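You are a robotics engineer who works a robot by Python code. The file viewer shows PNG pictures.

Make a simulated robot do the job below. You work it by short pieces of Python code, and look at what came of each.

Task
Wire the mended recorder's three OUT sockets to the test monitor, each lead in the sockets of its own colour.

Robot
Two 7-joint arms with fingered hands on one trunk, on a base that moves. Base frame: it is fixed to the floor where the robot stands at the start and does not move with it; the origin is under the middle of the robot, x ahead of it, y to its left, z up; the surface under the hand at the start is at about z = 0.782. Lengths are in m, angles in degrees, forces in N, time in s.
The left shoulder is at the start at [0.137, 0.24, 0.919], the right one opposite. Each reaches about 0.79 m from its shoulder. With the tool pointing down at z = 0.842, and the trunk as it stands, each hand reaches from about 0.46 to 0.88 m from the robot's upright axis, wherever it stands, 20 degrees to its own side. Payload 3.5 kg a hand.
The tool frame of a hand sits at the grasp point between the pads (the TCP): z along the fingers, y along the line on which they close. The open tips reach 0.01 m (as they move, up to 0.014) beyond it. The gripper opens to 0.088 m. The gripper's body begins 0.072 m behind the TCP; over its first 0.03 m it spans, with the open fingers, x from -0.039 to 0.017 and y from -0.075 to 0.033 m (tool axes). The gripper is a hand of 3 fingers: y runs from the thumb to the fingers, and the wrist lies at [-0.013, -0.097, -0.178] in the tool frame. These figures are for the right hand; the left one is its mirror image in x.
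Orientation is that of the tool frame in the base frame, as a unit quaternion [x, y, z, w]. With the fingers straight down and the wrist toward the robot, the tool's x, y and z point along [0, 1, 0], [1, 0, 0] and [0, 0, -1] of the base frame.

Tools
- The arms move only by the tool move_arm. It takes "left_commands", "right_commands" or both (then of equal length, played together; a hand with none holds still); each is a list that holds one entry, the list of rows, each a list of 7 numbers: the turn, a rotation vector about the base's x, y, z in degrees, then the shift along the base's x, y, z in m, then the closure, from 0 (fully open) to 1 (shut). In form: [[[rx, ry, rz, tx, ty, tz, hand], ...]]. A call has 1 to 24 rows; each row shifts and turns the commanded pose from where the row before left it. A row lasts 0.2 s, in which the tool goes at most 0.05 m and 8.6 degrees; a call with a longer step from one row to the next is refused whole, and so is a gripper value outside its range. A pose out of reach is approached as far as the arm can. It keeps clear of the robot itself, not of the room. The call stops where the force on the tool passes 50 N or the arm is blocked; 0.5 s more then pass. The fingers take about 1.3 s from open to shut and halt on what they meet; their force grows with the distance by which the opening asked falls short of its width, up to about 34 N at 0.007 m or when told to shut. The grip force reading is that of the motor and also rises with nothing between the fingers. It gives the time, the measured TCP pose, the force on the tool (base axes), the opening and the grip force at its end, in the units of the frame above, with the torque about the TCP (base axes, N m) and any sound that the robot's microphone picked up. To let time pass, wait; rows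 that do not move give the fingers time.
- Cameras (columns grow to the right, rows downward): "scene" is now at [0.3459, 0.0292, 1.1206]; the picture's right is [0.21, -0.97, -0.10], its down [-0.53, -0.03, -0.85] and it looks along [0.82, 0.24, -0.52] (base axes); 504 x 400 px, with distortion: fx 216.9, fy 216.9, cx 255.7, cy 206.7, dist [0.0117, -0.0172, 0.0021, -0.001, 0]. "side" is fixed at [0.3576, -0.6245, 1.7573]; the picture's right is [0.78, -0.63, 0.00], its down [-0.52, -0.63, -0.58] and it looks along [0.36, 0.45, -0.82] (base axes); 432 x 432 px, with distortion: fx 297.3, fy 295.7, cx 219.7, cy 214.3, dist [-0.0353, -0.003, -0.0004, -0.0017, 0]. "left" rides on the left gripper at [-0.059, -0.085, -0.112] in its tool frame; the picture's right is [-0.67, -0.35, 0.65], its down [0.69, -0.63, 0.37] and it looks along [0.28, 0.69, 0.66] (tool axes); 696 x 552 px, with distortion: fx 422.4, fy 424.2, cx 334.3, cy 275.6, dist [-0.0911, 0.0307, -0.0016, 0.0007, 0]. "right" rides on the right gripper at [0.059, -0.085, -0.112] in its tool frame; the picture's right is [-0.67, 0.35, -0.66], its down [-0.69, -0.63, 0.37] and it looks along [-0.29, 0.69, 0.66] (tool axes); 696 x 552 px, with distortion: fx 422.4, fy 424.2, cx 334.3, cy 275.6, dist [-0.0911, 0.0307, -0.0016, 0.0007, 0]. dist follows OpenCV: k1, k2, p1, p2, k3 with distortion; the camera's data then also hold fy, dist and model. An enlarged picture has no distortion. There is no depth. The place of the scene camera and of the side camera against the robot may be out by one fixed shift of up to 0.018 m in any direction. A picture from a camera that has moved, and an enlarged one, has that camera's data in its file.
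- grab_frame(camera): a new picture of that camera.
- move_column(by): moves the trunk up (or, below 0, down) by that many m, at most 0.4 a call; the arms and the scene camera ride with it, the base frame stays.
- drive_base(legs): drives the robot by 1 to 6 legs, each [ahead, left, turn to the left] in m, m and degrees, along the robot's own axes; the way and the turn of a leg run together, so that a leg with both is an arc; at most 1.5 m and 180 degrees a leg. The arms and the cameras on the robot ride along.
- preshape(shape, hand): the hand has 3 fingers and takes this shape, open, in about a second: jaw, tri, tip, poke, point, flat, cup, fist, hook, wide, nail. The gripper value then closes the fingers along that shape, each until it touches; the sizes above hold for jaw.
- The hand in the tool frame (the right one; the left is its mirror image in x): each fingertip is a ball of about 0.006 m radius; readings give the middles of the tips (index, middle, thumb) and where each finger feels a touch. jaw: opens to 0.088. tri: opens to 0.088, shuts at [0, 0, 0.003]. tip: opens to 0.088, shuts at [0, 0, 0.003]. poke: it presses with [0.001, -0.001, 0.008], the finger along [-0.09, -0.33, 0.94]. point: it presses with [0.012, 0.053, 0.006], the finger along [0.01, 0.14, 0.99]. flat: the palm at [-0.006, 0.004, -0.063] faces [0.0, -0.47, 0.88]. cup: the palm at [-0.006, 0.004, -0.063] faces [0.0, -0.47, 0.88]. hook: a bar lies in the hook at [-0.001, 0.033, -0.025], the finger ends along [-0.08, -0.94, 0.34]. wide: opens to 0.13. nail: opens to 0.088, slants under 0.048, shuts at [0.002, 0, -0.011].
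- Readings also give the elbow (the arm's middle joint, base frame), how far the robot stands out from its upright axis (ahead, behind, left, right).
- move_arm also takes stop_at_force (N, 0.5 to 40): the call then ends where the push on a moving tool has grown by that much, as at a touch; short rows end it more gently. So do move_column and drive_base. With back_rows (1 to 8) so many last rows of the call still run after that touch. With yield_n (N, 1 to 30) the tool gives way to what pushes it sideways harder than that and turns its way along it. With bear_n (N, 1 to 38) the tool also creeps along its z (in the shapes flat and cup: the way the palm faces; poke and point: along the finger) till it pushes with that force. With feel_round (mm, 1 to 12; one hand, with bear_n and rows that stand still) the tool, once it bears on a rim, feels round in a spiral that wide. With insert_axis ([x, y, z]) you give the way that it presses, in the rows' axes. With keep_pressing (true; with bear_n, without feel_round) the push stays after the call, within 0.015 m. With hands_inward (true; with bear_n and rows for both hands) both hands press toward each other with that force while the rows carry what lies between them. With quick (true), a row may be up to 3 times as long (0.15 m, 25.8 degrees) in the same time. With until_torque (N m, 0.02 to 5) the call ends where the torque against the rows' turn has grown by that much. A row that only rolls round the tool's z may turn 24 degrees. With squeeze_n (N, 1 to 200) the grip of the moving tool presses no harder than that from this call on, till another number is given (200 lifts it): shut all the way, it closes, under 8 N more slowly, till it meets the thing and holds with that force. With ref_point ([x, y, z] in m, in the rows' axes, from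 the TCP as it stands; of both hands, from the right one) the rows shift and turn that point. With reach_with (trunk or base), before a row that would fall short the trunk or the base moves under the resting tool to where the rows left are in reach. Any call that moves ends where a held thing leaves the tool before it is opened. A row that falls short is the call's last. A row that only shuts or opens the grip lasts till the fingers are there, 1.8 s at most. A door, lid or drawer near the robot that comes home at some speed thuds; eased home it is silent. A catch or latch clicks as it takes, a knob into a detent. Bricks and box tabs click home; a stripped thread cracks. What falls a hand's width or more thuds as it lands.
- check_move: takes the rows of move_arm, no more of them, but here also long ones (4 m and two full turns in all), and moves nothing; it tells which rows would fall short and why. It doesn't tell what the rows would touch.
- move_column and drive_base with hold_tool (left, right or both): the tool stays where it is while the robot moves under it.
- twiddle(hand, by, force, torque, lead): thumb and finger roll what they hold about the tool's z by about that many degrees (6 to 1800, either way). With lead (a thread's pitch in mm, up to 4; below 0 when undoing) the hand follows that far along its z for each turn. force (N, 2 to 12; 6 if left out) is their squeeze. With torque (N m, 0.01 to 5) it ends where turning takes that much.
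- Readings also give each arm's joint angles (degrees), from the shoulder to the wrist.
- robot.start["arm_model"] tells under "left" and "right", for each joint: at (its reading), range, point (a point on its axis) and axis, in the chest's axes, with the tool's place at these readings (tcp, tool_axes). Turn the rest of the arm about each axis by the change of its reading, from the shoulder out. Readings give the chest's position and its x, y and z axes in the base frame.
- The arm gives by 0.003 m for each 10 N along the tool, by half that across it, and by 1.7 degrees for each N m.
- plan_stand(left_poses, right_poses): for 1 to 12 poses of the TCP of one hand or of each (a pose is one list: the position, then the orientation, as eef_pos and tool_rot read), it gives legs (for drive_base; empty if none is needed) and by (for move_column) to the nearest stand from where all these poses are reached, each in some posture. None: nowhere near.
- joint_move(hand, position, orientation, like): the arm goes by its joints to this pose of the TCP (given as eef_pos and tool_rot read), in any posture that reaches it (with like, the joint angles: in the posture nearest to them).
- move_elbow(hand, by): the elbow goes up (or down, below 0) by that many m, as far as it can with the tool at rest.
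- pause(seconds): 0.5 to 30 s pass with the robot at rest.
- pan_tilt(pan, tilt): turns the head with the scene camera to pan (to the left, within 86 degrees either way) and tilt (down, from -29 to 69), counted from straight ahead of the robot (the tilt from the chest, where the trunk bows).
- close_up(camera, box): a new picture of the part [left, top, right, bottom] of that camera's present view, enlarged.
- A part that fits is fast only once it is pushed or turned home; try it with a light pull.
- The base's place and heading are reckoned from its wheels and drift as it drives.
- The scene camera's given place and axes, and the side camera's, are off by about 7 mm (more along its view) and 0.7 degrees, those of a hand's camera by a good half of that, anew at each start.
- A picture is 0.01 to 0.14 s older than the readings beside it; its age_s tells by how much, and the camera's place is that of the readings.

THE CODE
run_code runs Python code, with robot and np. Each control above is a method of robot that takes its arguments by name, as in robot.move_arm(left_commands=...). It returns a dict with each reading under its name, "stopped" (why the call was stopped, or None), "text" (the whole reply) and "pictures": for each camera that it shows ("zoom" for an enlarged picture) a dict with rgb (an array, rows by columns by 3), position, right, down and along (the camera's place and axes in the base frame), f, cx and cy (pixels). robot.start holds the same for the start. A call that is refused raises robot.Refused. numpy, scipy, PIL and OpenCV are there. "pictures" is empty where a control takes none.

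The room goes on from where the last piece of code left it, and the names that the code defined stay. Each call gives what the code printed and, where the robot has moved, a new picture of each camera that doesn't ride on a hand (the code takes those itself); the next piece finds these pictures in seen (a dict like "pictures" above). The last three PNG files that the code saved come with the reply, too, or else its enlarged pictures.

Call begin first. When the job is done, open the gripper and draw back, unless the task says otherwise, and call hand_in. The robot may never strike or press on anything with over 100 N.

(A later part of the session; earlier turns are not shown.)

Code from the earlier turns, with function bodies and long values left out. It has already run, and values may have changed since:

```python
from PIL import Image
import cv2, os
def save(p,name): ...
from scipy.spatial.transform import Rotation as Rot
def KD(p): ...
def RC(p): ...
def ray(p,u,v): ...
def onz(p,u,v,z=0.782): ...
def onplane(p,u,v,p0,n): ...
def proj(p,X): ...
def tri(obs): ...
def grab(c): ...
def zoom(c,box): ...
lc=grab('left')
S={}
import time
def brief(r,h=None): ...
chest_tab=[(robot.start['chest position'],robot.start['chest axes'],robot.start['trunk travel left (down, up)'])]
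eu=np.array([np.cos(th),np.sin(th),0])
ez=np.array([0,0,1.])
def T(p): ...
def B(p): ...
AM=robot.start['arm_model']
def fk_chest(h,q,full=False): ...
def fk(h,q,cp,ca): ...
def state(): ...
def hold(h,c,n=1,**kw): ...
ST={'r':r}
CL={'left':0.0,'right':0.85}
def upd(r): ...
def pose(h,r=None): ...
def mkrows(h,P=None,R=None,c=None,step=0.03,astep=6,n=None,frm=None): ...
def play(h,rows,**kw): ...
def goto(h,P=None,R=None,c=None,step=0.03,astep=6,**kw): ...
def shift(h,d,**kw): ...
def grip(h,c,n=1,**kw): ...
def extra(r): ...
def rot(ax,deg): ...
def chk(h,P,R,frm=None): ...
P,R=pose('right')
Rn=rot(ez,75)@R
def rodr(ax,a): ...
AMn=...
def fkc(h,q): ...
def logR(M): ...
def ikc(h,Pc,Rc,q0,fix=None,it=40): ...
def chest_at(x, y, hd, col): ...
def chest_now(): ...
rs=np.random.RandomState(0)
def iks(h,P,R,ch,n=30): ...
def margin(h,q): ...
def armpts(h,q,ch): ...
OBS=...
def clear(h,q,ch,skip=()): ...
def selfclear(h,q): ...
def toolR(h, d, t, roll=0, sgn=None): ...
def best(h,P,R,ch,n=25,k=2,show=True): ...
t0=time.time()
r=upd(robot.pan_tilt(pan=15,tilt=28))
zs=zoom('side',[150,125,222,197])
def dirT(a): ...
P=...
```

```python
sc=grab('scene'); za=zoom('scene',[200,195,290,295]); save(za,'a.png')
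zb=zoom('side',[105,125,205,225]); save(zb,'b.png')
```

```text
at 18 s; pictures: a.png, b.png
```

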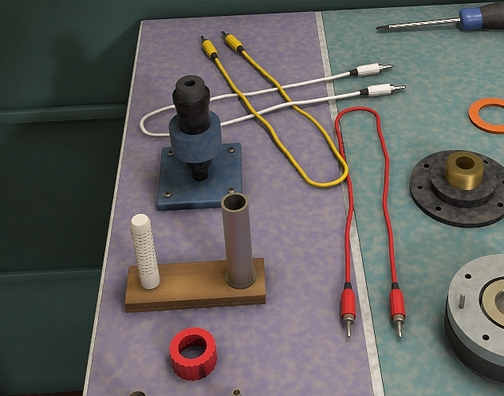

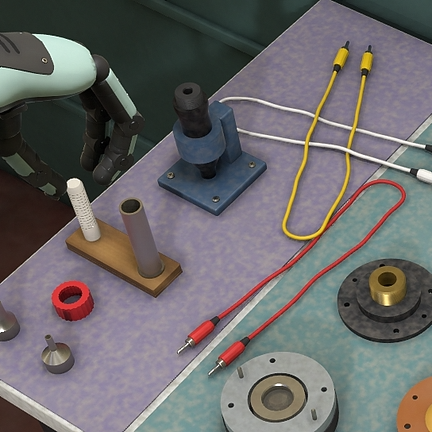

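```python
for n,a,b in [('presstop',(190,82),(188,90)),('tubetop',(234,202),(130,206)),('whitetop',(140,217),(75,181)),('screwFL',(166,194),(170,175)),('screwFR',(229,192),(215,198)),('screwBR',(230,151),(251,165)),('ytip1',(201,36),(348,42)),('rtip1',(349,336),(179,353))]:
    X,e=tri([(za,*a),(zb,*b)]); print(n,T(X),e)
OBS['press']=([0.735,0.02,0.78],[0.83,0.10,0.90]); OBS['tube']=([0.625,0.0,0.78],[0.675,0.11,0.88])
res=[]
for u,v in [(0.2,0.0),(0.2,0.15),(0.22,0.3),(0.35,0.45),(0.5,0.45)]:
  for hd in [-30,-15,0,15]:
    for col in [0.04,0.14]:
        b=B([u,v,0]); ch=chest_at(b[0],b[1],hd+17.8,col)
        for h,P,a in [('right',B([1.012,0.033,0.79]),28),('left',B([1.002,0.062,0.79]),22)]:
            o=best(h,P,toolR(h,dirT(a),24),ch,n=8,show=False)
            if o: res.append((h,u,v,hd,col,np.round(o[0][1]),round(o[0][2]),o[0][3],o[0][4]))
for x in res: print(*x)
```

```text
presstop [0.7717 0.0531 0.9199] [0.0029, 0.0029]
tubetop [0.6408 0.0146 0.9001] [0.0011, 0.0011]
whitetop [0.6414 0.0875 0.8903] [0.0017, 0.0017]
screwFL [0.7467 0.0844 0.8103] [0.0018, 0.0018]
screwFR [0.7491 0.027  0.8063] [0.0023, 0.0023]
screwBR [0.8063 0.0267 0.8056] [0.0023, 0.0023]
ytip1 [1.024  0.0644 0.7972] [0.0031, 0.0031]
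rtip1 [ 0.584  -0.0685  0.8025] [0.0009, 0.0009]
left 0.2 0.0 -30 0.04 [ 51.  73.   2.  89.  94. -85.  -8.] 55 (np.float64(0.007), 'press', 15) 0.277
left 0.2 0.0 -30 0.14 [ 77.  81. -77.  75. -92.  32. 138.] 34 (np.float64(0.007), 'press', 15) 0.27
left 0.2 0.0 -15 0.04 [116.  72. -92.  78. 111. -45. -17.] 53 (np.float64(0.007), 'press', 15) 0.231
left 0.2 0.0 -15 0.14 [ 86.  52. -73.  55. 105. -42. -32.] 53 (np.float64(0.007), 'press', 15) 0.221
left 0.2 0.0 0 0.04 [ 103.   33.  -45.   51. -129.   72.  118.] 35 (np.float64(0.007), 'press', 15) 0.173
left 0.2 0.15 -30 0.04 [ 95.  76. -61.  85.  91. -62.   7.] 59 (np.float64(0.007), 'press', 15) 0.248
left 0.2 0.15 -30 0.14 [  98.   61. -102.   65.   98.  -28.   -5.] 45 (np.float64(0.007), 'press', 15) 0.224
left 0.2 0.15 -15 0.04 [  99.   42.  -48.   63. -139.   73.  138.] 25 (np.float64(0.006), 'press', 15) 0.19
left 0.2 0.15 -15 0.14 [ 98.  25. -87.  26. 116. -41. -34.] 24 (np.float64(0.006), 'press', 15) 0.173
right 0.2 0.15 15 0.04 [ 103.   54.  -51.   25. -100.  109.   29.] 23 (np.float64(0.025), 'tube', 3) 0.207
left 0.22 0.3 -30 0.04 [  90.    5.   28.   67.   24. -102.  -18.] 28 (np.float64(0.007), 'press', 15) 0.163
left 0.22 0.3 -30 0.14 [ 81.   9.  21.  37.  18. -67. -27.] 32 (np.float64(0.007), 'press', 15) 0.169
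left 0.22 0.3 -15 0.04 [ 129.   13. -126.   23.  -53.   46.  138.] 21 (np.float64(0.007), 'press', 15) 0.093
left 0.35 0.45 -30 0.04 [ 96. -14.  23.  62.   4. -96.  -3.] 9 (np.float64(0.007), 'press', 15) 0.123
left 0.35 0.45 -30 0.14 [ 92.   4. -36.  28.  42. -61.  12.] 26 (np.float64(0.007), 'press', 15) 0.154
right 0.35 0.45 0 0.04 [107.  75. -89.  39. -71. 117.   3.] 37 (np.float64(-0.001), 'press', 4) 0.241
right 0.35 0.45 15 0.04 [ 121.   58.  124.   50.  -20. -164. -110.] 0 (np.float64(0.033), 'back', 9) 0.225
right 0.5 0.45 -30 0.04 [ 133.   -2.  125.   60.   -7. -164. -104.] 0 (np.float64(0.021), 'press', 3) 0.06
left 0.5 0.45 -30 0.04 [ 133.   28.  -96.   88. -137.   79. -149.] 23 (np.float64(0.007), 'press', 15) 0.075
left 0.5 0.45 -30 0.14 [ 91.  15. -68.  71.  57. -85.  58.] 38 (np.float64(0.007), 'press', 15) 0.166
right 0.5 0.45 -15 0.04 [ 147.   71. -147.   80.  -27.   85.    6.] 0 (np.float64(0.032), 'tube', 1) 0.234
left 0.5 0.45 -15 0.04 [ 104.  -12.  -38.   60.   48. -103.   42.] 11 (np.float64(0.007), 'press', 15) 0.105
right 0.5 0.45 -15 0.14 [ 95.  64. -98.  61. -53.  89.  11.] 49 (np.float64(0.033), 'back', 9) 0.233
left 0.5 0.45 -15 0.14 [110. -11. -91.  38.  77. -58.  43.] 12 (np.float64(0.007), 'press', 15) 0.101
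right 0.5 0.45 0 0.04 [ 122.  109. -108.   91.  -59.   94.   20.] 38 (np.float64(0.015), 'tube', 1) 0.293
right 0.5 0.45 0 0.14 [ 59.  88. -59.  77. -65.  89.  17.] 59 (np.float64(0.033), 'back', 9) 0.289
right 0.5 0.45 15 0.04 [ 27. 138. -62.  91. -16.  95. -21.] 9 (np.float64(0.033), 'back', 9) 0.257
right 0.5 0.45 15 0.14 [  87.  111. -114.   83.  -37.   80.   -2.] 33 (np.float64(0.033), 'back', 9) 0.298
at 18 s; pictures: none, as the robot has not moved
```

```python
r=upd(robot.pan_tilt(pan=10,tilt=65))
sc=grab('scene'); sd=grab('side')
def draw(p,pts,col=(255,0,0),img=None,rad=2):
    im=np.ascontiguousarray(p['rgb'].copy()) if img is None else img
    for uv in np.atleast_2d(proj(p,pts)):
        if np.all(np.abs(uv)<5000): cv2.circle(im,(int(round(uv[0])),int(round(uv[1]))),rad,col,-1)
    return im
zb=zoom('side',[0,220,210,430])
sq=[[x,y,0.18] for x in np.linspace(-.25,.25,11) for y in (-.25,.25)]+[[y,x,0.18] for x in np.linspace(-.25,.25,11) for y in (-.25,.25)]
Image.fromarray(draw(zb,sq)).save('a.png')
print(T(onz(sd,145,276,0)))
sq=[[x,y,0.7] for x in np.linspace(-.2,.2,11) for y in (-.2,.2)]+[[y,x,0.7] for x in np.linspace(-.2,.2,11) for y in (-.2,.2)]
Image.fromarray(draw(sc,sq)).save('b.png')
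```

```text
[0.5266 0.1054 0.    ]
at 19 s; pictures: scene, side, a.png, b.png
```

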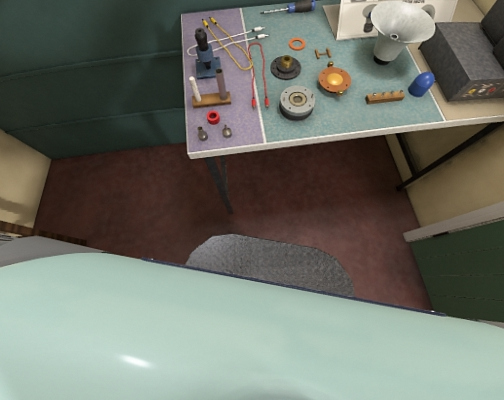

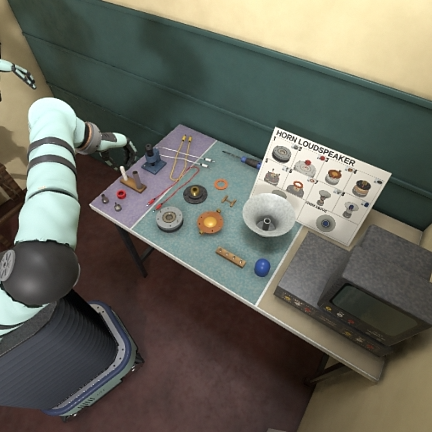

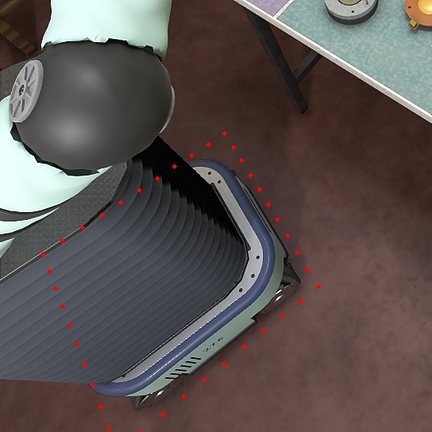

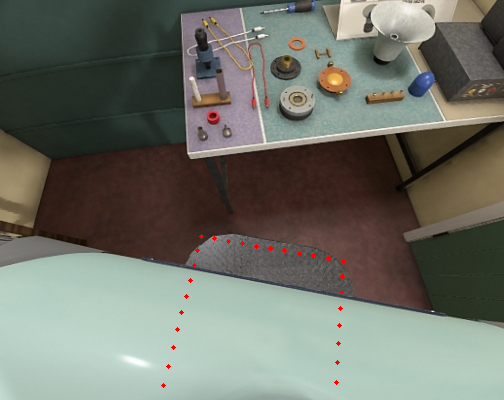

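```python
r=upd(robot.drive_base(legs=[[0.16,0.03,0]])); brief(r); print(extra(r))
r=upd(robot.pan_tilt(pan=18,tilt=25))
ch=chest_now()
Rg=toolR('left',dirT(22),24)
Pv=B([0.88,0.06,1.05])
o=best('left',Pv,Rg,ch,n=30,k=6)
print(chk('left',Pv,Rg))
```

```text
t=21.2 stopped=None base=[0.1597, 0.0326, 0.5] chest=[0.1723, 0.033, 1.1615] travel=[-0.238, 0.216]
 left: pos=[0.5518, 0.3877, 1.2507] q=[0.706, 0.708, 0.0, 0.001] F=[0.1, 0.3, -0.6] w=0.0877 g=0.1 j=[10.1, 113.8, 37.2, 109.6, 138.6, -102.1, 66.9] elb=[0.2388, 0.5392, 1.299]
 right: pos=[0.662, -0.0358, 1.2179] q=[0.705, 0.709, 0.0, 0.0] F=[-0.3, 0.7, 0.5] w=0.0141 g=0.1 j=[132.5, 56.7, -89.6, 100.2, -114.6, 93.6, -135.7] elb=[0.4393, -0.3125, 1.3765]

    left [ 63.  46. -17.  76.  85. -93.  -9.] m 68 (np.float64(0.18), 'press', 14) self 0.227 elb [0.58 0.27 1.09]
    left [ 64.  48. -19.  76.  86. -91.  -9.] m 68 (np.float64(0.18), 'press', 14) self 0.229 elb [0.58 0.27 1.09]
    left [ 64.  49. -20.  76.  87. -90.  -9.] m 68 (np.float64(0.18), 'press', 14) self 0.23 elb [0.58 0.28 1.09]
    left [ 66.  52. -27.  76.  90. -85.  -9.] m 68 (np.float64(0.18), 'press', 14) self 0.236 elb [0.57 0.29 1.11]
    left [ 75.  62. -49.  76.  98. -70. -10.] m 66 (np.float64(0.18), 'press', 14) self 0.245 elb [0.57 0.31 1.16]
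    left [ 75.  62. -49.  76.  98. -70. -10.] m 66 (np.float64(0.18), 'press', 14) self 0.245 elb [0.57 0.31 1.16]
left hand would fall short: row 11, 12 (row 11: joint 1, 2 at its end (1 is at the shoulder); short by 0.015 m and 2.0 degrees; another posture of the arm reaches the last pose; with reach_with the robot looks for a place from which the rows are in reach)
left fingertips at the last pose, as now bent (base frame): [[0.847, 0.285, 1.047], [0.858, 0.292, 1.052], [0.787, 0.363, 1.05]]
at 23 s; pictures: scene, side
```

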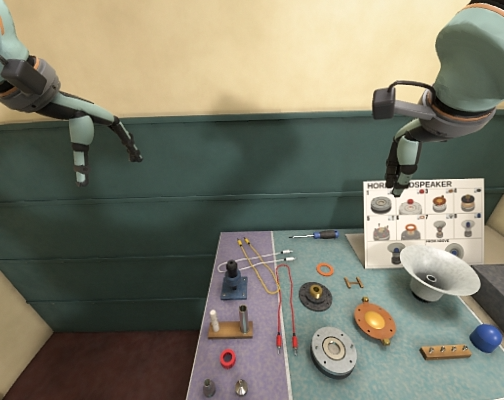

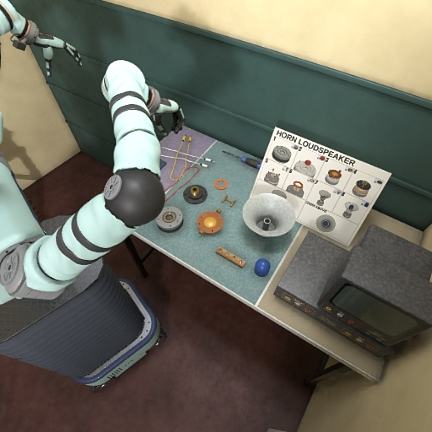

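```python
def jm(h,P,R,like=None):
    kw=dict(hand=h,position=[float(x) for x in P],orientation=Rot.from_matrix(R).as_quat().tolist())
    if like is not None: kw['like']=[float(x) for x in like]
    r=upd(robot.joint_move(**kw)); brief(r,h); 
    if extra(r): print(extra(r))
    return r
jm('left',B([0.82,0.10,1.15]),Rg,[75,62,-49,76,98,-70,-10])
Rr=toolR('right',dirT(-10),24)
o=best('right',B([0.62,-0.25,1.18]),Rr,chest_now(),n=40,k=12)
```

```text
t=25.6 stopped=None base=[0.1595, 0.0326, 0.5] chest=[0.1729, 0.0317, 1.1596] travel=[-0.238, 0.216]
 left: pos=[0.7502, 0.3464, 1.1501] q=[0.92, 0.334, 0.194, -0.069] F=[0.0, -0.1, 0.2] w=0.0877 g=0.0 j=[79.6, 76.7, -43.9, 91.5, 111.1, -82.4, 0.2] elb=[0.4035, 0.5074, 1.2102]
    right [118.  68. -86.  99. -68.  61. 110.] m 45 (np.float64(0.28), 'poster', 13) self 0.209 elb [ 0.3  -0.49  1.32]
    right [  79.   41.  -20.   97.  126. -115.   -1.] m 38 (np.float64(0.261), 'low', 4) self 0.207 elb [ 0.39 -0.46  1.14]
    right [  82.   47.  -27.   97.  126. -106.   -6.] m 38 (np.float64(0.28), 'poster', 13) self 0.208 elb [ 0.38 -0.48  1.16]
    right [  82.   47.  -27.   97.  126. -106.   -6.] m 38 (np.float64(0.28), 'poster', 13) self 0.208 elb [ 0.37 -0.48  1.16]
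    right [  84.   50.  -32.   98.  127. -100.   -9.] m 37 (np.float64(0.28), 'poster', 13) self 0.209 elb [ 0.37 -0.48  1.18]
    right [ 90.  57. -44.  98. 130. -88. -16.] m 34 (np.float64(0.28), 'poster', 13) self 0.21 elb [ 0.35 -0.5   1.21]
    right [  76.   31.  -10.   97.  127. -132.    7.] m 32 (np.float64(0.229), 'low', 4) self 0.2 elb [ 0.41 -0.43  1.11]
    right [ 94.  60. -50.  98. 132. -83. -19.] m 32 (np.float64(0.28), 'poster', 13) self 0.21 elb [ 0.34 -0.5   1.23]
    right [ 94.  60. -51.  98. 132. -82. -19.] m 32 (np.float64(0.28), 'poster', 13) self 0.21 elb [ 0.34 -0.5   1.23]
    right [ 98.  63. -58.  98. 134. -77. -23.] m 30 (np.float64(0.28), 'poster', 13) self 0.21 elb [ 0.33 -0.5   1.25]
    right [  76.   25.   -4.   97.  129. -144.   14.] m 20 (np.float64(0.212), 'low', 4) self 0.191 elb [ 0.42 -0.4   1.1 ]
    right [  77.   33.  -11.   97. -146.  129.   93.] m 18 (np.float64(0.233), 'low', 4) self 0.201 elb [ 0.4  -0.43  1.12]
at 26 s; pictures: scene, side
```

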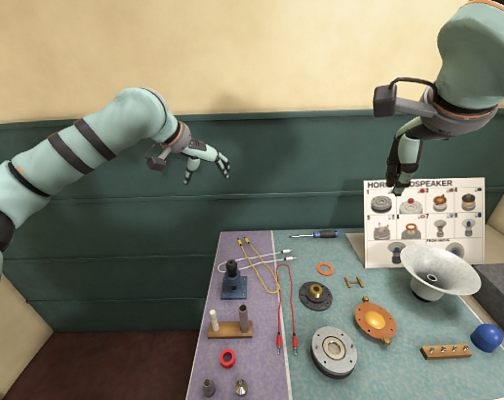

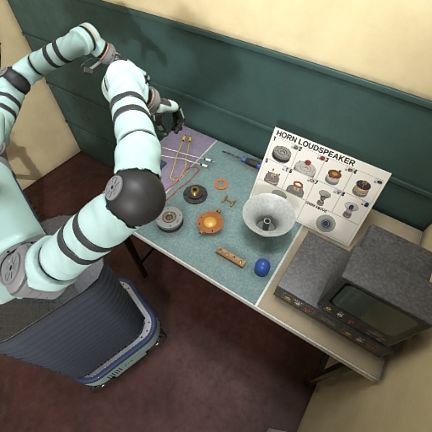

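```python
def pathchk(h,q1):
    q0=np.array(ST['r'][h+'_joint angles']); ch=chest_now(); w=(9,); 
    for f in np.linspace(0,1,25):
        c=clear(h,q0*(1-f)+np.array(q1)*f,ch)
        if c[0]<w[0]: w=(*c,round(f,2))
    return w
q=[82,47,-27,97,126,-106,-6]
w=pathchk('right',q); print(w)
if w[0]>0.08: jm('right',B([0.62,-0.25,1.18]),Rr,q)
save(grab('left'),'a.png'); save(grab('right'),'b.png')
```

```text
(np.float64(0.266), 'poster', 13, np.float64(0.92))
t=30.0 stopped=None base=[0.1595, 0.0326, 0.5] chest=[0.1725, 0.031, 1.1641] travel=[-0.238, 0.216]
 right: pos=[0.6669, -0.0482, 1.1799] q=[-0.068, 0.976, 0.014, 0.208] F=[0.3, 0.1, -0.4] w=0.0142 g=0.1 j=[89.7, 58.2, -44.5, 99.3, 129.7, -86.9, -16.1] elb=[0.4792, -0.3681, 1.2177]
at 30 s; pictures: scene, side, a.png, b.png
```

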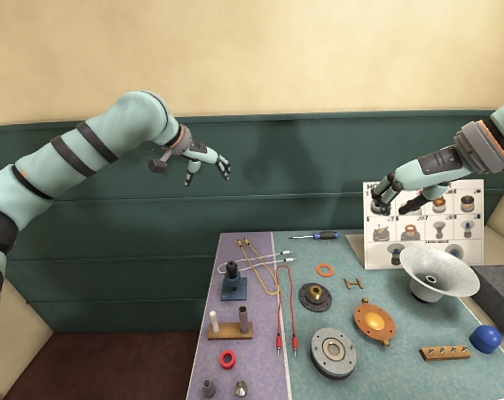

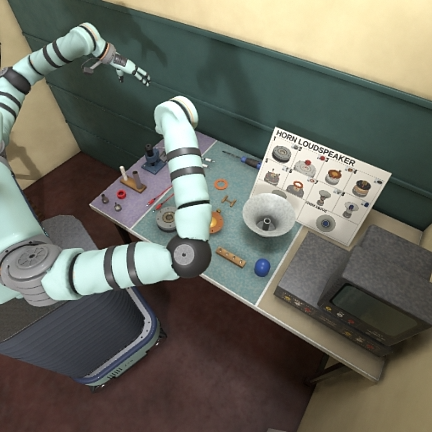

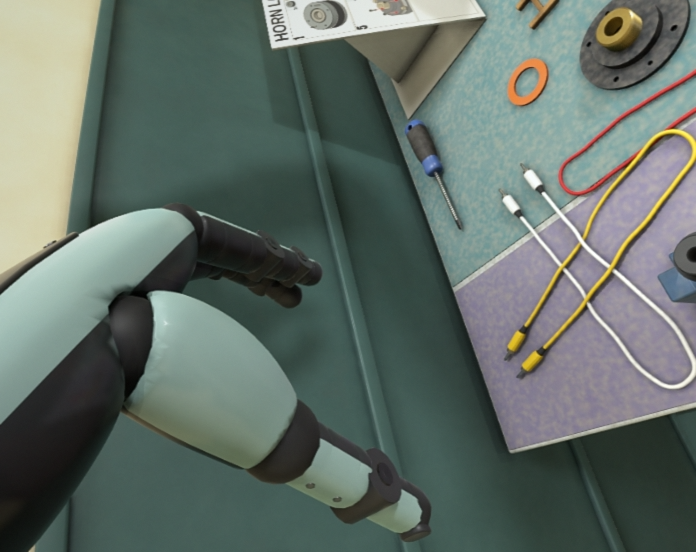

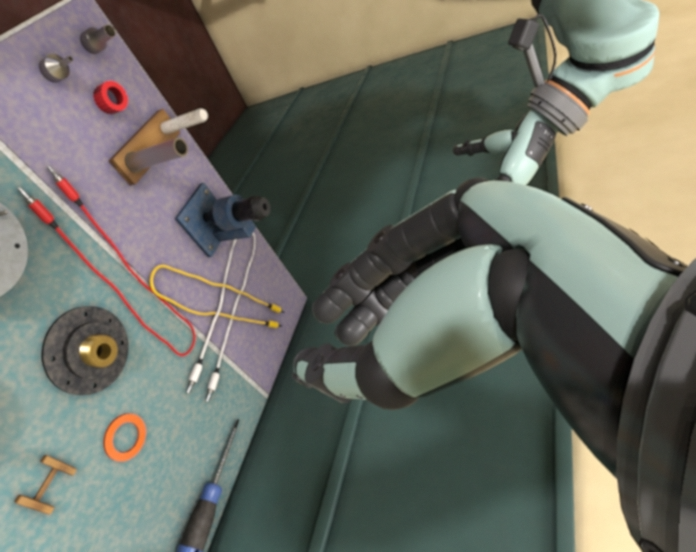

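```python
def simpath(h,P,R,n=8,skip=()):
    P0,R0=pose(h); q=np.array(ST['r'][h+'_joint angles']); ch=chest_now(); cp,C=ch; rv=Rot.from_matrix(R@R0.T).as_rotvec(); w=(9,); m=999
    for f in np.linspace(0,1,n+1)[1:]:
        q=ikc(h,C.T@(P0+(P-P0)*f-cp),C.T@Rot.from_rotvec(rv*f).as_matrix()@R0,q)
        if q is None: return None
        c=clear(h,q,ch,skip); m=min(m,margin(h,q).min())
        if c[0]<w[0]: w=c
    return w,round(m),np.round(q)
def sgoto(h,P,R=None,minc=0.04,skip=(),**kw):
    P=np.array(P,float); R=pose(h)[1] if R is None else R
    s=simpath(h,P,R,skip=skip); t=chk(h,P,R)
    if 'fall short' in t or (s is not None and s[0][0]<minc):
        print('NOT MOVED',s,t.split('\n')[0]); return None
    return goto(h,P,R,**kw)
def snap(h):
    r=upd(robot.pause(seconds=0.5)); p=grab(h); p['P'],p['R']=pose(h); p['tips']=np.array(r[h+'_fingertips']); p['h']=h; return p
CAL={'left':[snap('left')],'right':[snap('right')]}
Rd=toolR('left',dirT(0),0)
views=[(B([0.80,0.08,1.06]),toolR('left',dirT(22),0)),
(B([0.72,0.05,1.04]),toolR('left',dirT(0),-15)),
(B([0.72,0.0,1.04]),toolR('left',dirT(35),-10,15)),
(B([0.70,0.10,1.04]),toolR('left',dirT(60),0,15)),
(B([0.75,0.05,1.04]),toolR('left',dirT(75),-10,0)),
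(B([0.75,0.0,1.05]),toolR('left',dirT(40),0,25)),
(B([0.78,0.0,1.05]),toolR('left',dirT(-10),0,25)),
(B([0.75,0.05,1.06]),toolR('left',dirT(-25),10,10)),
(B([0.80,0.02,1.05]),toolR('left',dirT(10),20,20))]
for P,R in views:
    if sgoto('left',P,R) is not None: CAL['left'].append(snap('left'))
def sheet(ps,name,nc=3,sc=0.5):
    ims=[cv2.resize(p['rgb'] if isinstance(p,dict) else p,None,fx=sc,fy=sc,interpolation=cv2.INTER_AREA) for p in ps]
    H=max(i.shape[0] for i in ims);W=max(i.shape[1] for i in ims); nr=(len(ims)+nc-1)//nc; o=np.zeros((H*nr,W*nc,3),np.uint8)
    for k,i in enumerate(ims): o[k//nc*H:k//nc*H+i.shape[0],k%nc*W:k%nc*W+i.shape[1]]=i
    Image.fromarray(o).save(name)
sheet(CAL['left'],'a.png',4,0.45); brief(ST['r'])
```

```text
t=51.1 stopped=None base=[0.1594, 0.0326, 0.5] chest=[0.1726, 0.0307, 1.1634] travel=[-0.238, 0.216]
 left: pos=[0.7545, 0.2654, 1.0512] q=[0.948, 0.204, 0.128, -0.208] F=[0.7, -0.6, 0.0] w=0.0877 g=0.2 j=[80.4, 57.0, -50.4, 86.0, 108.0, -99.8, 2.5] elb=[0.4737, 0.4414, 1.1724]
 right: pos=[0.6666, -0.0492, 1.1799] q=[-0.068, 0.975, 0.015, 0.209] F=[-0.3, -0.3, 0.4] w=0.0142 g=0.1 j=[89.7, 58.3, -44.4, 99.3, 129.7, -86.9, -16.2] elb=[0.4792, -0.3681, 1.2177]
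at 51 s; pictures: scene, side, a.png
```

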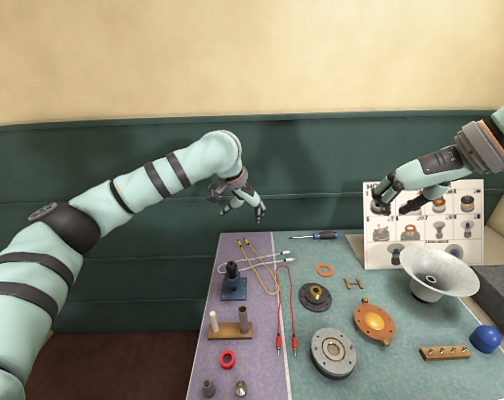

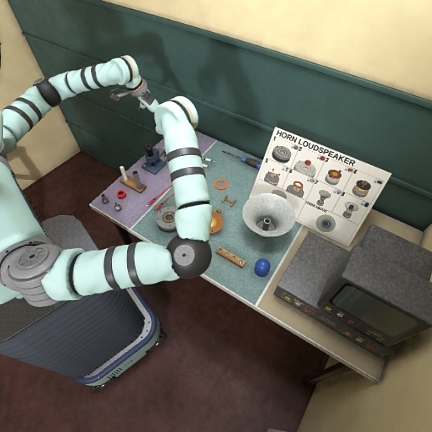

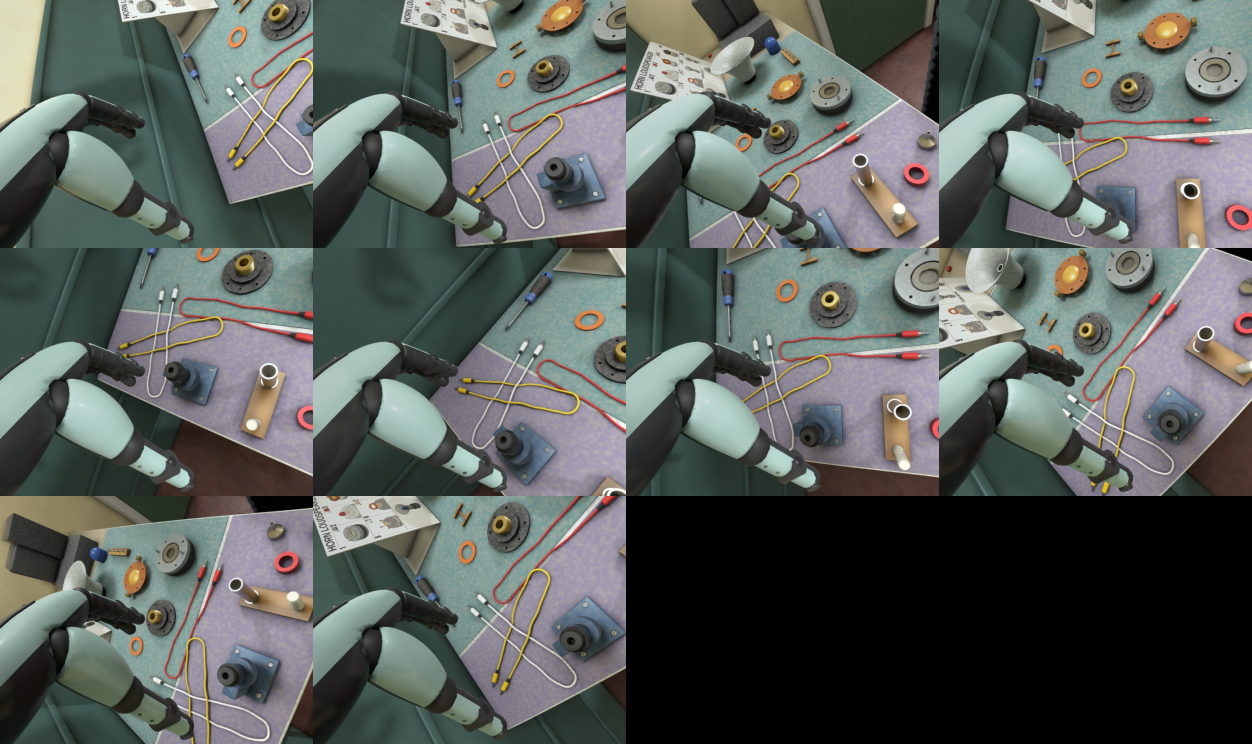

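```python
sgoto('left',B([0.72,0.28,1.15]),Rg)
grip('right',0.0)
views=[(B([0.70,-0.18,1.08]),toolR('right',dirT(-10),0)),
(B([0.68,-0.15,1.05]),toolR('right',dirT(0),-10)),
(B([0.70,-0.15,1.05]),toolR('right',dirT(-35),-10,-15)),
(B([0.68,-0.22,1.05]),toolR('right',dirT(-60),0,-15)),
(B([0.75,-0.15,1.05]),toolR('right',dirT(-80),-10,0)),
(B([0.75,-0.1,1.05]),toolR('right',dirT(-45),0,-25)),
(B([0.72,-0.1,1.05]),toolR('right',dirT(0),0,-25)),
(B([0.70,-0.12,1.06]),toolR('right',dirT(20),10,-10)),
(B([0.72,-0.12,1.06]),toolR('right',dirT(-15),20,-20))]
for P,R in views:
    if sgoto('right',P,R) is not None: CAL['right'].append(snap('right'))
sheet(CAL['right'],'a.png',4,0.45); brief(ST['r'])
```

```text
NOT MOVED None right hand would fall short: row 11, 12 (row 11: the arm is stretched; short by 0.004 m and 3.0 degrees; no clear posture reaches the last pose from here; it does with the base 0.1 m ahead and 0.0 to the left; it does with the tool turned by [27.0, -14.0, 0.0] degrees about the base axes; with reach_with the robot looks for a place from which the rows are in reach)
NOT MOVED None right hand would fall short: row 12 (row 12: the arm is stretched; short by 0.005 m and 7.0 degrees; the last pose is in reach with the trunk moved by -0.05 m; with reach_with the robot looks for a place from which the rows are in reach)
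t=79.9 stopped=None base=[0.1594, 0.0326, 0.5] chest=[0.1703, 0.0331, 1.1621] travel=[-0.238, 0.216]
 left: pos=[0.5994, 0.4847, 1.1518] q=[0.919, 0.335, 0.194, -0.07] F=[0.5, -0.1, 0.2] w=0.0877 g=0.0 j=[52.4, 123.7, -40.9, 107.0, 147.1, -56.0, -40.2] elb=[0.1993, 0.5341, 1.3098]
 right: pos=[0.7226, 0.1063, 1.0602] q=[-0.053, 0.969, -0.165, 0.178] F=[-0.3, 0.3, -0.4] w=0.0816 g=0.0 j=[100.9, 21.6, -64.3, 66.6, 111.0, -90.8, -9.0] elb=[0.5317, -0.1782, 1.2065]
at 80 s; pictures: scene, side, a.png
```

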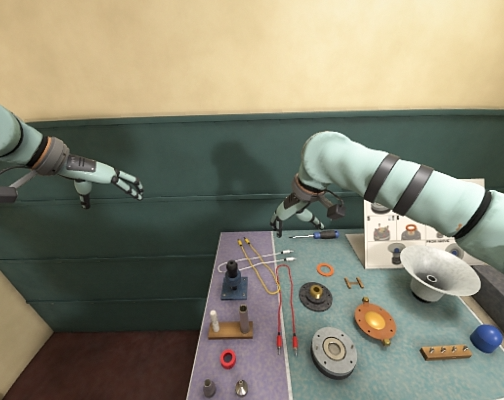

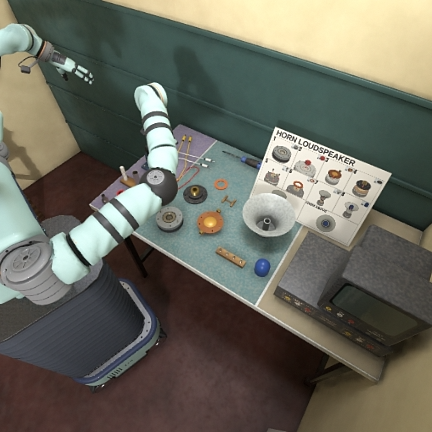

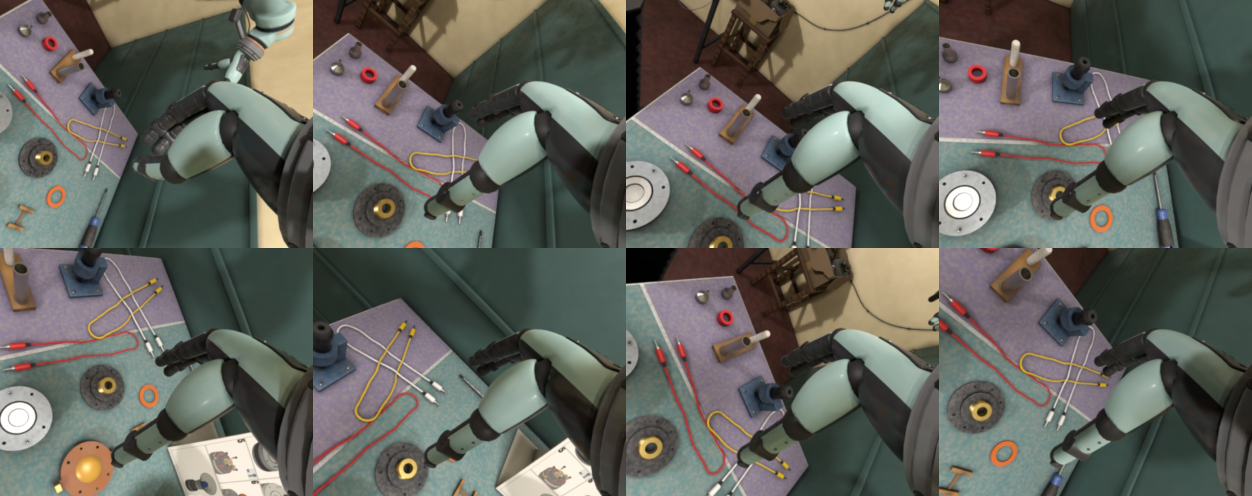

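```python
from scipy.optimize import least_squares
sift=cv2.SIFT_create(nfeatures=4000,contrastThreshold=0.012)
def handmask(h):
    m=np.full((552,696),255,np.uint8)
    poly=np.array([[0,245],[80,222],[180,195],[335,250],[335,310],[270,330],[320,400],[445,485],[435,552],[0,552]])
    if h=='right': poly=np.array([[696,240],[620,200],[470,170],[330,235],[285,330],[280,400],[230,460],[240,510],[330,490],[420,440],[530,370],[600,470],[625,552],[696,552]])
    cv2.fillPoly(m,[poly],0); return m
def undist(p,uv):
    K,D=KD(p); return cv2.undistortPointsIter(np.array(uv,float).reshape(-1,1,2),K,D,None,None,(3,50,1e-9))[:,0]
allv=CAL['left']+CAL['right']
for p in allv:
    g=cv2.cvtColor(p['rgb'],cv2.COLOR_RGB2GRAY); kp,de=sift.detectAndCompute(g,handmask(p['h']))
    p['uv']=np.array([k.pt for k in kp])-0.25; p['de']=de; p['n']=undist(p,p['uv'])
print([len(p['uv']) for p in allv])
bf=cv2.BFMatcher(); M=[]
def epi(oi,Ri,ni,oj,Rj,nj):
    a=np.c_[ni,np.ones(len(ni))]@Ri.T; b=np.c_[nj,np.ones(len(nj))]@Rj.T; t=oj-oi
    ta=np.cross(t,a); tb=np.cross(t,b); e=np.sum(ta*b,1)
    la=(ta@Rj)[:,:2]; lb=(tb@Ri)[:,:2]
    return e/np.sqrt((la**2).sum(1)+(lb**2).sum(1))*422
def tri2(oi,Ri,ni,oj,Rj,nj):
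    a=np.c_[ni,np.ones(len(ni))]@Ri.T; b=np.c_[nj,np.ones(len(nj))]@Rj.T; t=oj-oi
    aa=(a*a).sum(1);bb=(b*b).sum(1);ab=(a*b).sum(1);at=a@t;bt=b@t;den=aa*bb-ab**2
    s=(at*bb-bt*ab)/den; u=(at*ab-bt*aa)/den
    return (oi+a*s[:,None]+oj+b*u[:,None])/2,s,u
for i in range(len(allv)):
    for j in range(i+1,len(allv)):
        a,b=allv[i],allv[j]
        mm=[m for m,n in bf.knnMatch(a['de'],b['de'],k=2) if m.distance<0.75*n.distance]
        if len(mm)<5: continue
        ia=np.array([m.queryIdx for m in mm]); ib=np.array([m.trainIdx for m in mm])
        args=(np.array(a['position']),RC(a),a['n'][ia],np.array(b['position']),RC(b),b['n'][ib])
        e=epi(*args); X,s,u=tri2(*args)
        ok=(np.abs(e)<12)&(X[:,2]>0.75)&(X[:,2]<1.1)&(s>0.1)&(u>0.1)
        if ok.sum()>=5: M.append((i,j,ia[ok],ib[ok]))
print(len(M),sum(len(m[2]) for m in M))
# tracks
par={}
def find(x):
    while par.setdefault(x,x)!=x: par[x]=par[par[x]]; x=par[x]
    return x
for i,j,ia,ib in M:
    for a,b in zip(ia,ib): par[find((i,a))]=find((j,b))
tr={}
for k in list(par): tr.setdefault(find(k),[]).append(k)
tracks=[t for t in tr.values() if len(t)>=3 and len(set(i for i,_ in t))==len(t)]
print(len(tracks),np.mean([len(t) for t in tracks]))
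```

```text
[1643, 1992, 1875, 2070, 1330, 1424, 1638, 2295, 1828, 1919, 1232, 927, 909, 870, 1235, 909, 968, 964]
153 23992
2215 4.768848758465011
at 80 s; pictures: none, as the robot has not moved
```

```python
def runBA(tracks,allv,x0=None,free_pose=True):
    oi=np.array([i for t in tracks for i,_ in t]); ti=np.array([k for k,t in enumerate(tracks) for _ in t]); nn=np.array([allv[i]['n'][a] for t in tracks for i,a in t])
    O0=np.array([p['position'] for p in allv]); R0=np.array([RC(p) for p in allv]); hi=np.array([p['h']=='right' for p in allv]).astype(int); nv=len(allv)
    def cams(x):
        c=x[:12].reshape(2,6)[hi]; d=x[12:].reshape(nv,6) if free_pose else np.zeros((nv,6))
        O=O0+np.einsum('nij,nj->ni',R0,c[:,:3]+d[:,:3]); R=R0@Rot.from_rotvec(c[:,3:]+d[:,3:]).as_matrix(); return O,R
    def pts(O,R):
        d=np.einsum('nij,nj->ni',R[oi],np.c_[nn,np.ones(len(nn))]); d/=np.linalg.norm(d,axis=1)[:,None]
        Mx=np.eye(3)-d[:,:,None]*d[:,None,:]; A=np.zeros((len(tracks),3,3)); b=np.zeros((len(tracks),3))
        np.add.at(A,ti,Mx); np.add.at(b,ti,np.einsum('nij,nj->ni',Mx,O[oi])); return np.linalg.solve(A,b[...,None])[...,0]
    def rep(x):
        O,R=cams(x); X=pts(O,R); Xc=np.einsum('nji,nj->ni',R[oi],X[ti]-O[oi]); return (Xc[:,:2]/Xc[:,2:]-nn)*422,X
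    def f(x):
        e,_=rep(x); e=e.ravel()/0.4; e=np.sign(e)*np.sqrt(np.log1p(e**2))
        pr=(x[:12].reshape(2,6)/np.r_[[0.004]*3,[0.007]*3]).ravel()
        if free_pose: pr=np.r_[pr,(x[12:].reshape(nv,6)/np.r_[[0.0003]*3,[0.001]*3]).ravel()]
        return np.r_[e,pr]
    x=np.zeros(12+(6*nv if free_pose else 0))
    if x0 is not None: x[:12]=x0[:12]
    s=least_squares(f,x,x_scale=0.001,max_nfev=40); e,X=rep(s.x)
    sd_=np.sqrt(np.diag(np.linalg.inv(s.jac.T@s.jac)))[:12]
    return s.x,e,X,ti,sd_
t0=time.time()
x1,e,X,ti,sd_=runBA(tracks,allv,free_pose=False); print(x1.reshape(2,6),np.median(np.linalg.norm(e,axis=1)))
bad=set(ti[np.linalg.norm(e,axis=1)>3]); tr2=[t for k,t in enumerate(tracks) if k not in bad]; print(len(tr2))
x2,e,X,ti,sd_=runBA(tr2,allv,x1); print(x2[:12].reshape(2,6),sd_.reshape(2,6),np.median(np.linalg.norm(e,axis=1)))
print(np.abs(x2[12:].reshape(-1,6)).mean(0))
print(np.histogram(X[:,2],bins=np.arange(0.774,0.80,0.001))); print(time.time()-t0)
```

```text
[[ 0.002  -0.0042  0.0035  0.0027  0.0057  0.0013]
 [-0.0012  0.0063 -0.009  -0.0055 -0.0005  0.0074]] 0.7016220114983516
2017
[[ 0.0027 -0.0039  0.0035  0.0034  0.004  -0.0002]
 [-0.0023  0.0055 -0.0087 -0.0054  0.0026  0.0057]] [[0.0002 0.0002 0.0004 0.0006 0.0006 0.0007]
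 [0.0003 0.0002 0.0004 0.0007 0.0007 0.0008]] 0.20114430435002773
[0.0002 0.0004 0.0006 0.0007 0.0007 0.0007]
(array([  1,   3,   3,   4,   4,  10,  40, 119, 530, 526, 138,  61,  49,  45,  63,  57,  29,  29,  20,  17,  15,  16,   3,  13,  12,  10]), array([0.774, 0.775, 0.776, 0.777, 0.778, 0.779, 0.78 , 0.781, 0.782, 0.783, 0.784, 0.785, 0.786, 0.787, 0.788, 0.789, 0.79 , 0.791, 0.792, 0.793,
       0.794, 0.795, 0.796, 0.797, 0.798, 0.799, 0.8  ]))
26.444005489349365
at 80 s; pictures: none, as the robot has not moved
```

```python
CORR={'left':x2[:6].copy(),'right':x2[6:12].copy()}
def fix(p,h):
    if p.get('fixed') or h not in CORR: return p
    R0=RC(p); c=CORR[h]; p['raw']=(np.array(p['position']),R0)
    p['position']=np.array(p['position'])+R0@c[:3]; R=R0@Rot.from_rotvec(c[3:]).as_matrix()
    p['right'],p['down'],p['along']=R.T; p['fixed']=True; return p
def grab(c): return fix(robot.grab_frame(camera=c)['pictures'][c],c)
def zoom(c,box): return fix(robot.close_up(camera=c,box=[int(x) for x in box])['pictures']['zoom'],c)
for p in allv: fix(p,p['h'])
SZ={'left':(696,552),'right':(696,552),'scene':(504,400),'side':(432,432)}
def zoomat(c,X,w=140):
    p=grab(c); uv=proj(p,X); W,H=SZ[c]; hh=w*H/W
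    l=np.clip(uv[0]-w/2,0,W-w); t=np.clip(uv[1]-hh/2,0,H-hh)
    return zoom(c,[l,t,l+w,t+hh])
def drawtips(p,h,im=None):
    P,R=pose(h); im=np.ascontiguousarray(p['rgb'].copy()) if im is None else im
    for t in ST['r'][h+'_fingertips']:
        X=P+R@np.array(t); uv=proj(p,X); rad=p['f']*0.006/((X-p['position'])@p['along'])
        cv2.circle(im,(int(uv[0]),int(uv[1])),int(rad),(255,0,255),1)
    return im
sgoto('right',B([0.55,-0.33,1.2]),Rr)
grip('right',0.8); grip('left',0.75)
for h,n in [('left','a'),('right','b')]:
    z=zoomat(h,pose(h)[0],200); Image.fromarray(drawtips(z,h)).save(n+'.png')
brief(ST['r'])
```

```text
t=89.1 stopped=None base=[0.1594, 0.0326, 0.5] chest=[0.1698, 0.0311, 1.1633] travel=[-0.238, 0.216]
 left: pos=[0.5992, 0.4831, 1.1514] q=[0.919, 0.335, 0.194, -0.07] F=[0.6, -0.5, 0.6] w=0.0219 g=0.0 j=[52.1, 123.2, -41.1, 106.8, 146.8, -55.8, -40.4] elb=[0.2001, 0.5359, 1.3129]
 right: pos=[0.6252, -0.147, 1.1991] q=[-0.066, 0.976, 0.014, 0.206] F=[0.4, -0.1, 0.1] w=0.0188 g=0.0 j=[83.5, 76.6, -38.2, 106.0, 144.6, -89.6, -23.4] elb=[0.4101, -0.4437, 1.2298]
at 89 s; pictures: scene, side, a.png, b.png
```

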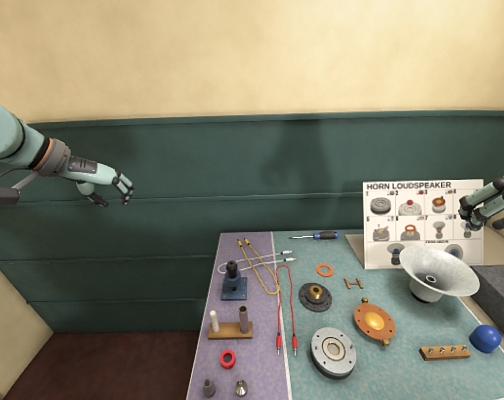

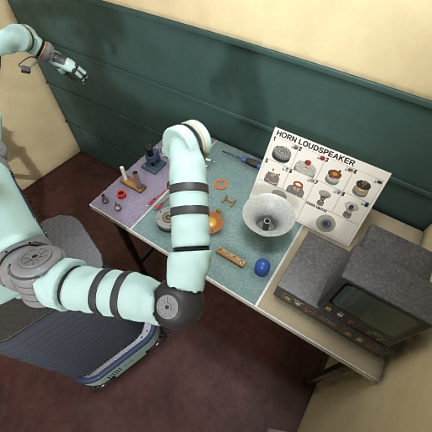

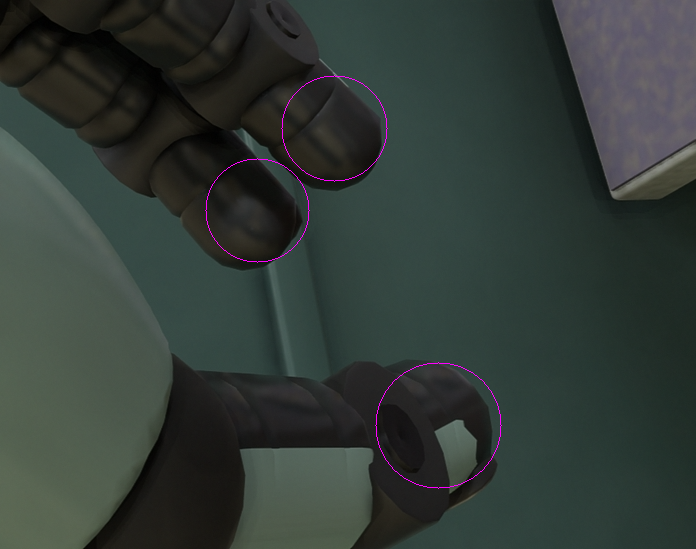

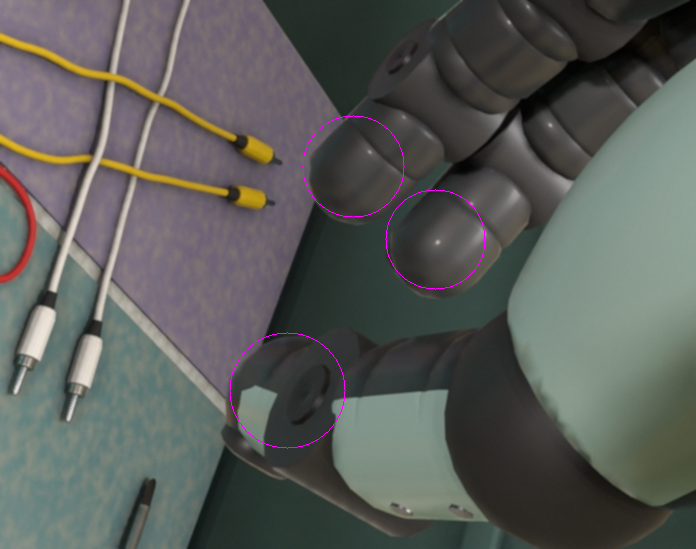

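```python
sgoto('left',B([0.86,0.06,1.05]),toolR('left',dirT(22),20))
save(zoomat('left',B([0.915,0.0,0.785]),170),'a.png')
save(zoomat('right',B([0.915,0.0,0.785]),116),'b.png')
p=snap('left'); save(p,'c.png')
```

```text
at 92 s; pictures: scene, side, a.png, b.png, c.png
```

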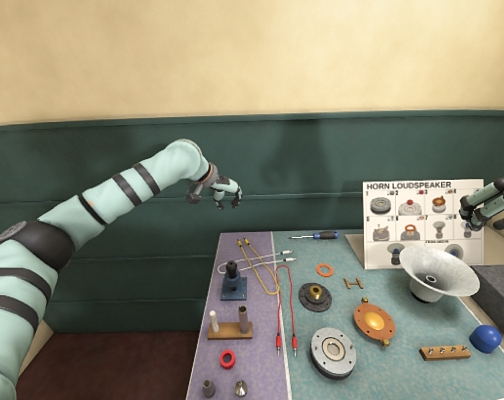

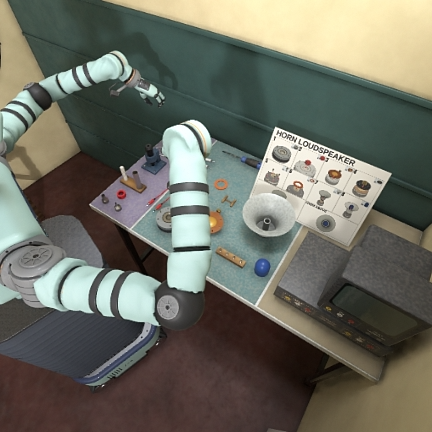

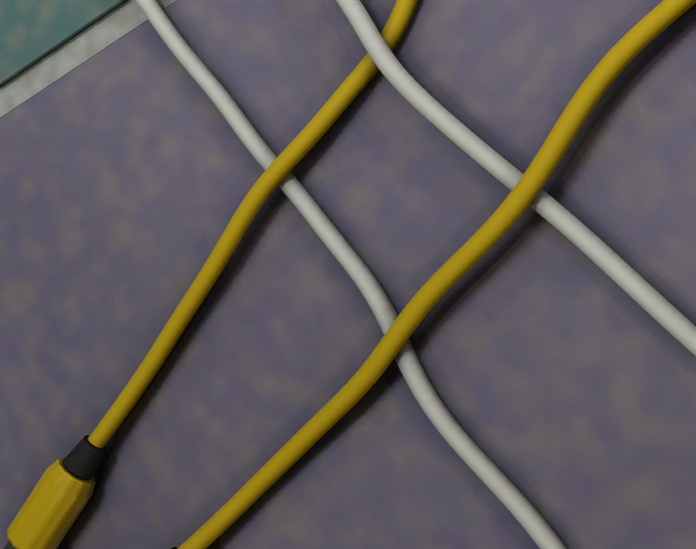

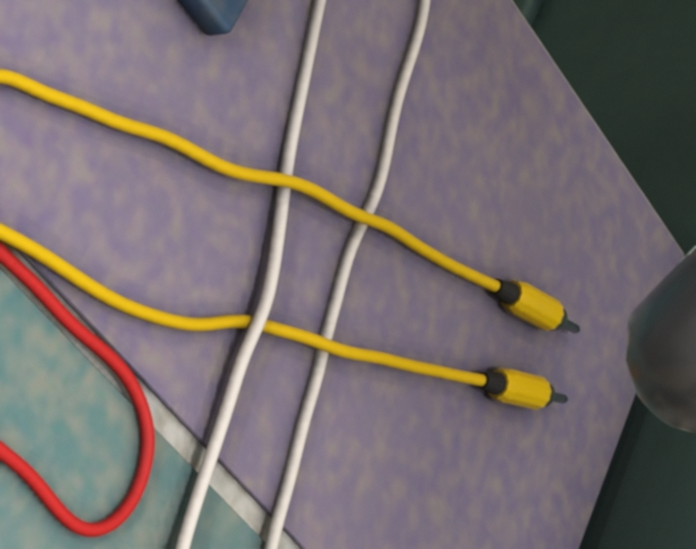

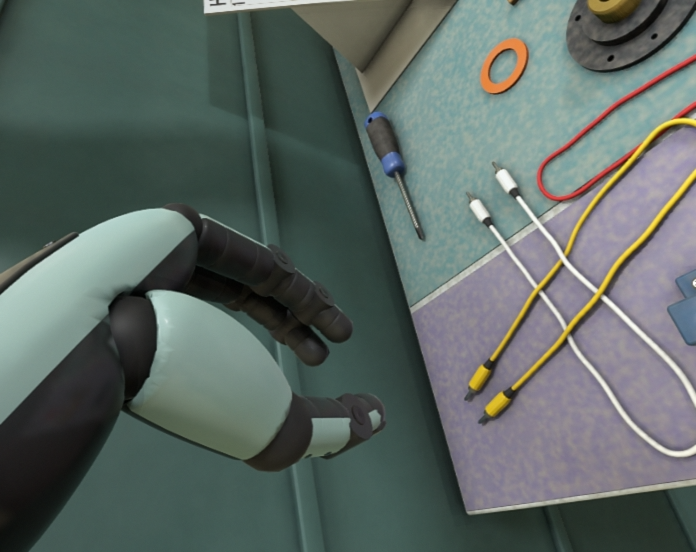

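```python
r=upd(robot.move_column(by=-0.14,hold_tool='both')); brief(r); print(extra(r))
chest_tab.append((r['chest position'],r['chest axes'],r['trunk travel left (down, up)']))
Y1=onz(p,497,405,0.7895); print(T(Y1))
sgoto('left',B([0.95,0.07,0.96]),toolR('left',dirT(22),15))
za=zoomat('left',Y1+[0,-0.015,0],160); save(za,'a.png'); save(grab('left'),'b.png'); brief(ST['r'],'left')
```

```text
t=94.8 stopped=None base=[0.1594, 0.0325, 0.5] chest=[0.2242, 0.0309, 1.0308] travel=[-0.115, 0.339]
 left: pos=[0.8029, 0.3215, 1.0513] q=[0.927, 0.333, 0.162, -0.058] F=[0.9, 0.9, -0.4] w=0.0219 g=0.1 j=[93.4, 74.0, -39.3, 86.2, 116.5, -94.6, 6.3] elb=[0.481, 0.4911, 1.079]
 right: pos=[0.626, -0.1493, 1.2005] q=[-0.066, 0.976, 0.015, 0.207] F=[-0.7, 0.8, -0.1] w=0.0189 g=0.1 j=[117.2, 78.0, -39.8, 94.6, 162.7, -111.1, -5.2] elb=[0.4628, -0.4141, 1.1594]
right hand out of reach, approached as far as the arm can: row 1
[0.9967 0.0539 0.7895]
t=96.2 stopped=None base=[0.1595, 0.0326, 0.5] chest=[0.2237, 0.0316, 1.0303] travel=[-0.115, 0.339]
 left: pos=[0.8802, 0.3582, 0.9584] q=[0.933, 0.334, 0.122, -0.048] F=[0.4, 0.3, 0.1] w=0.0219 g=0.0 j=[89.2, 61.1, -38.7, 59.4, 111.5, -88.4, -15.1] elb=[0.523, 0.4504, 1.037]
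at 96 s; pictures: scene, side, a.png, b.png
```

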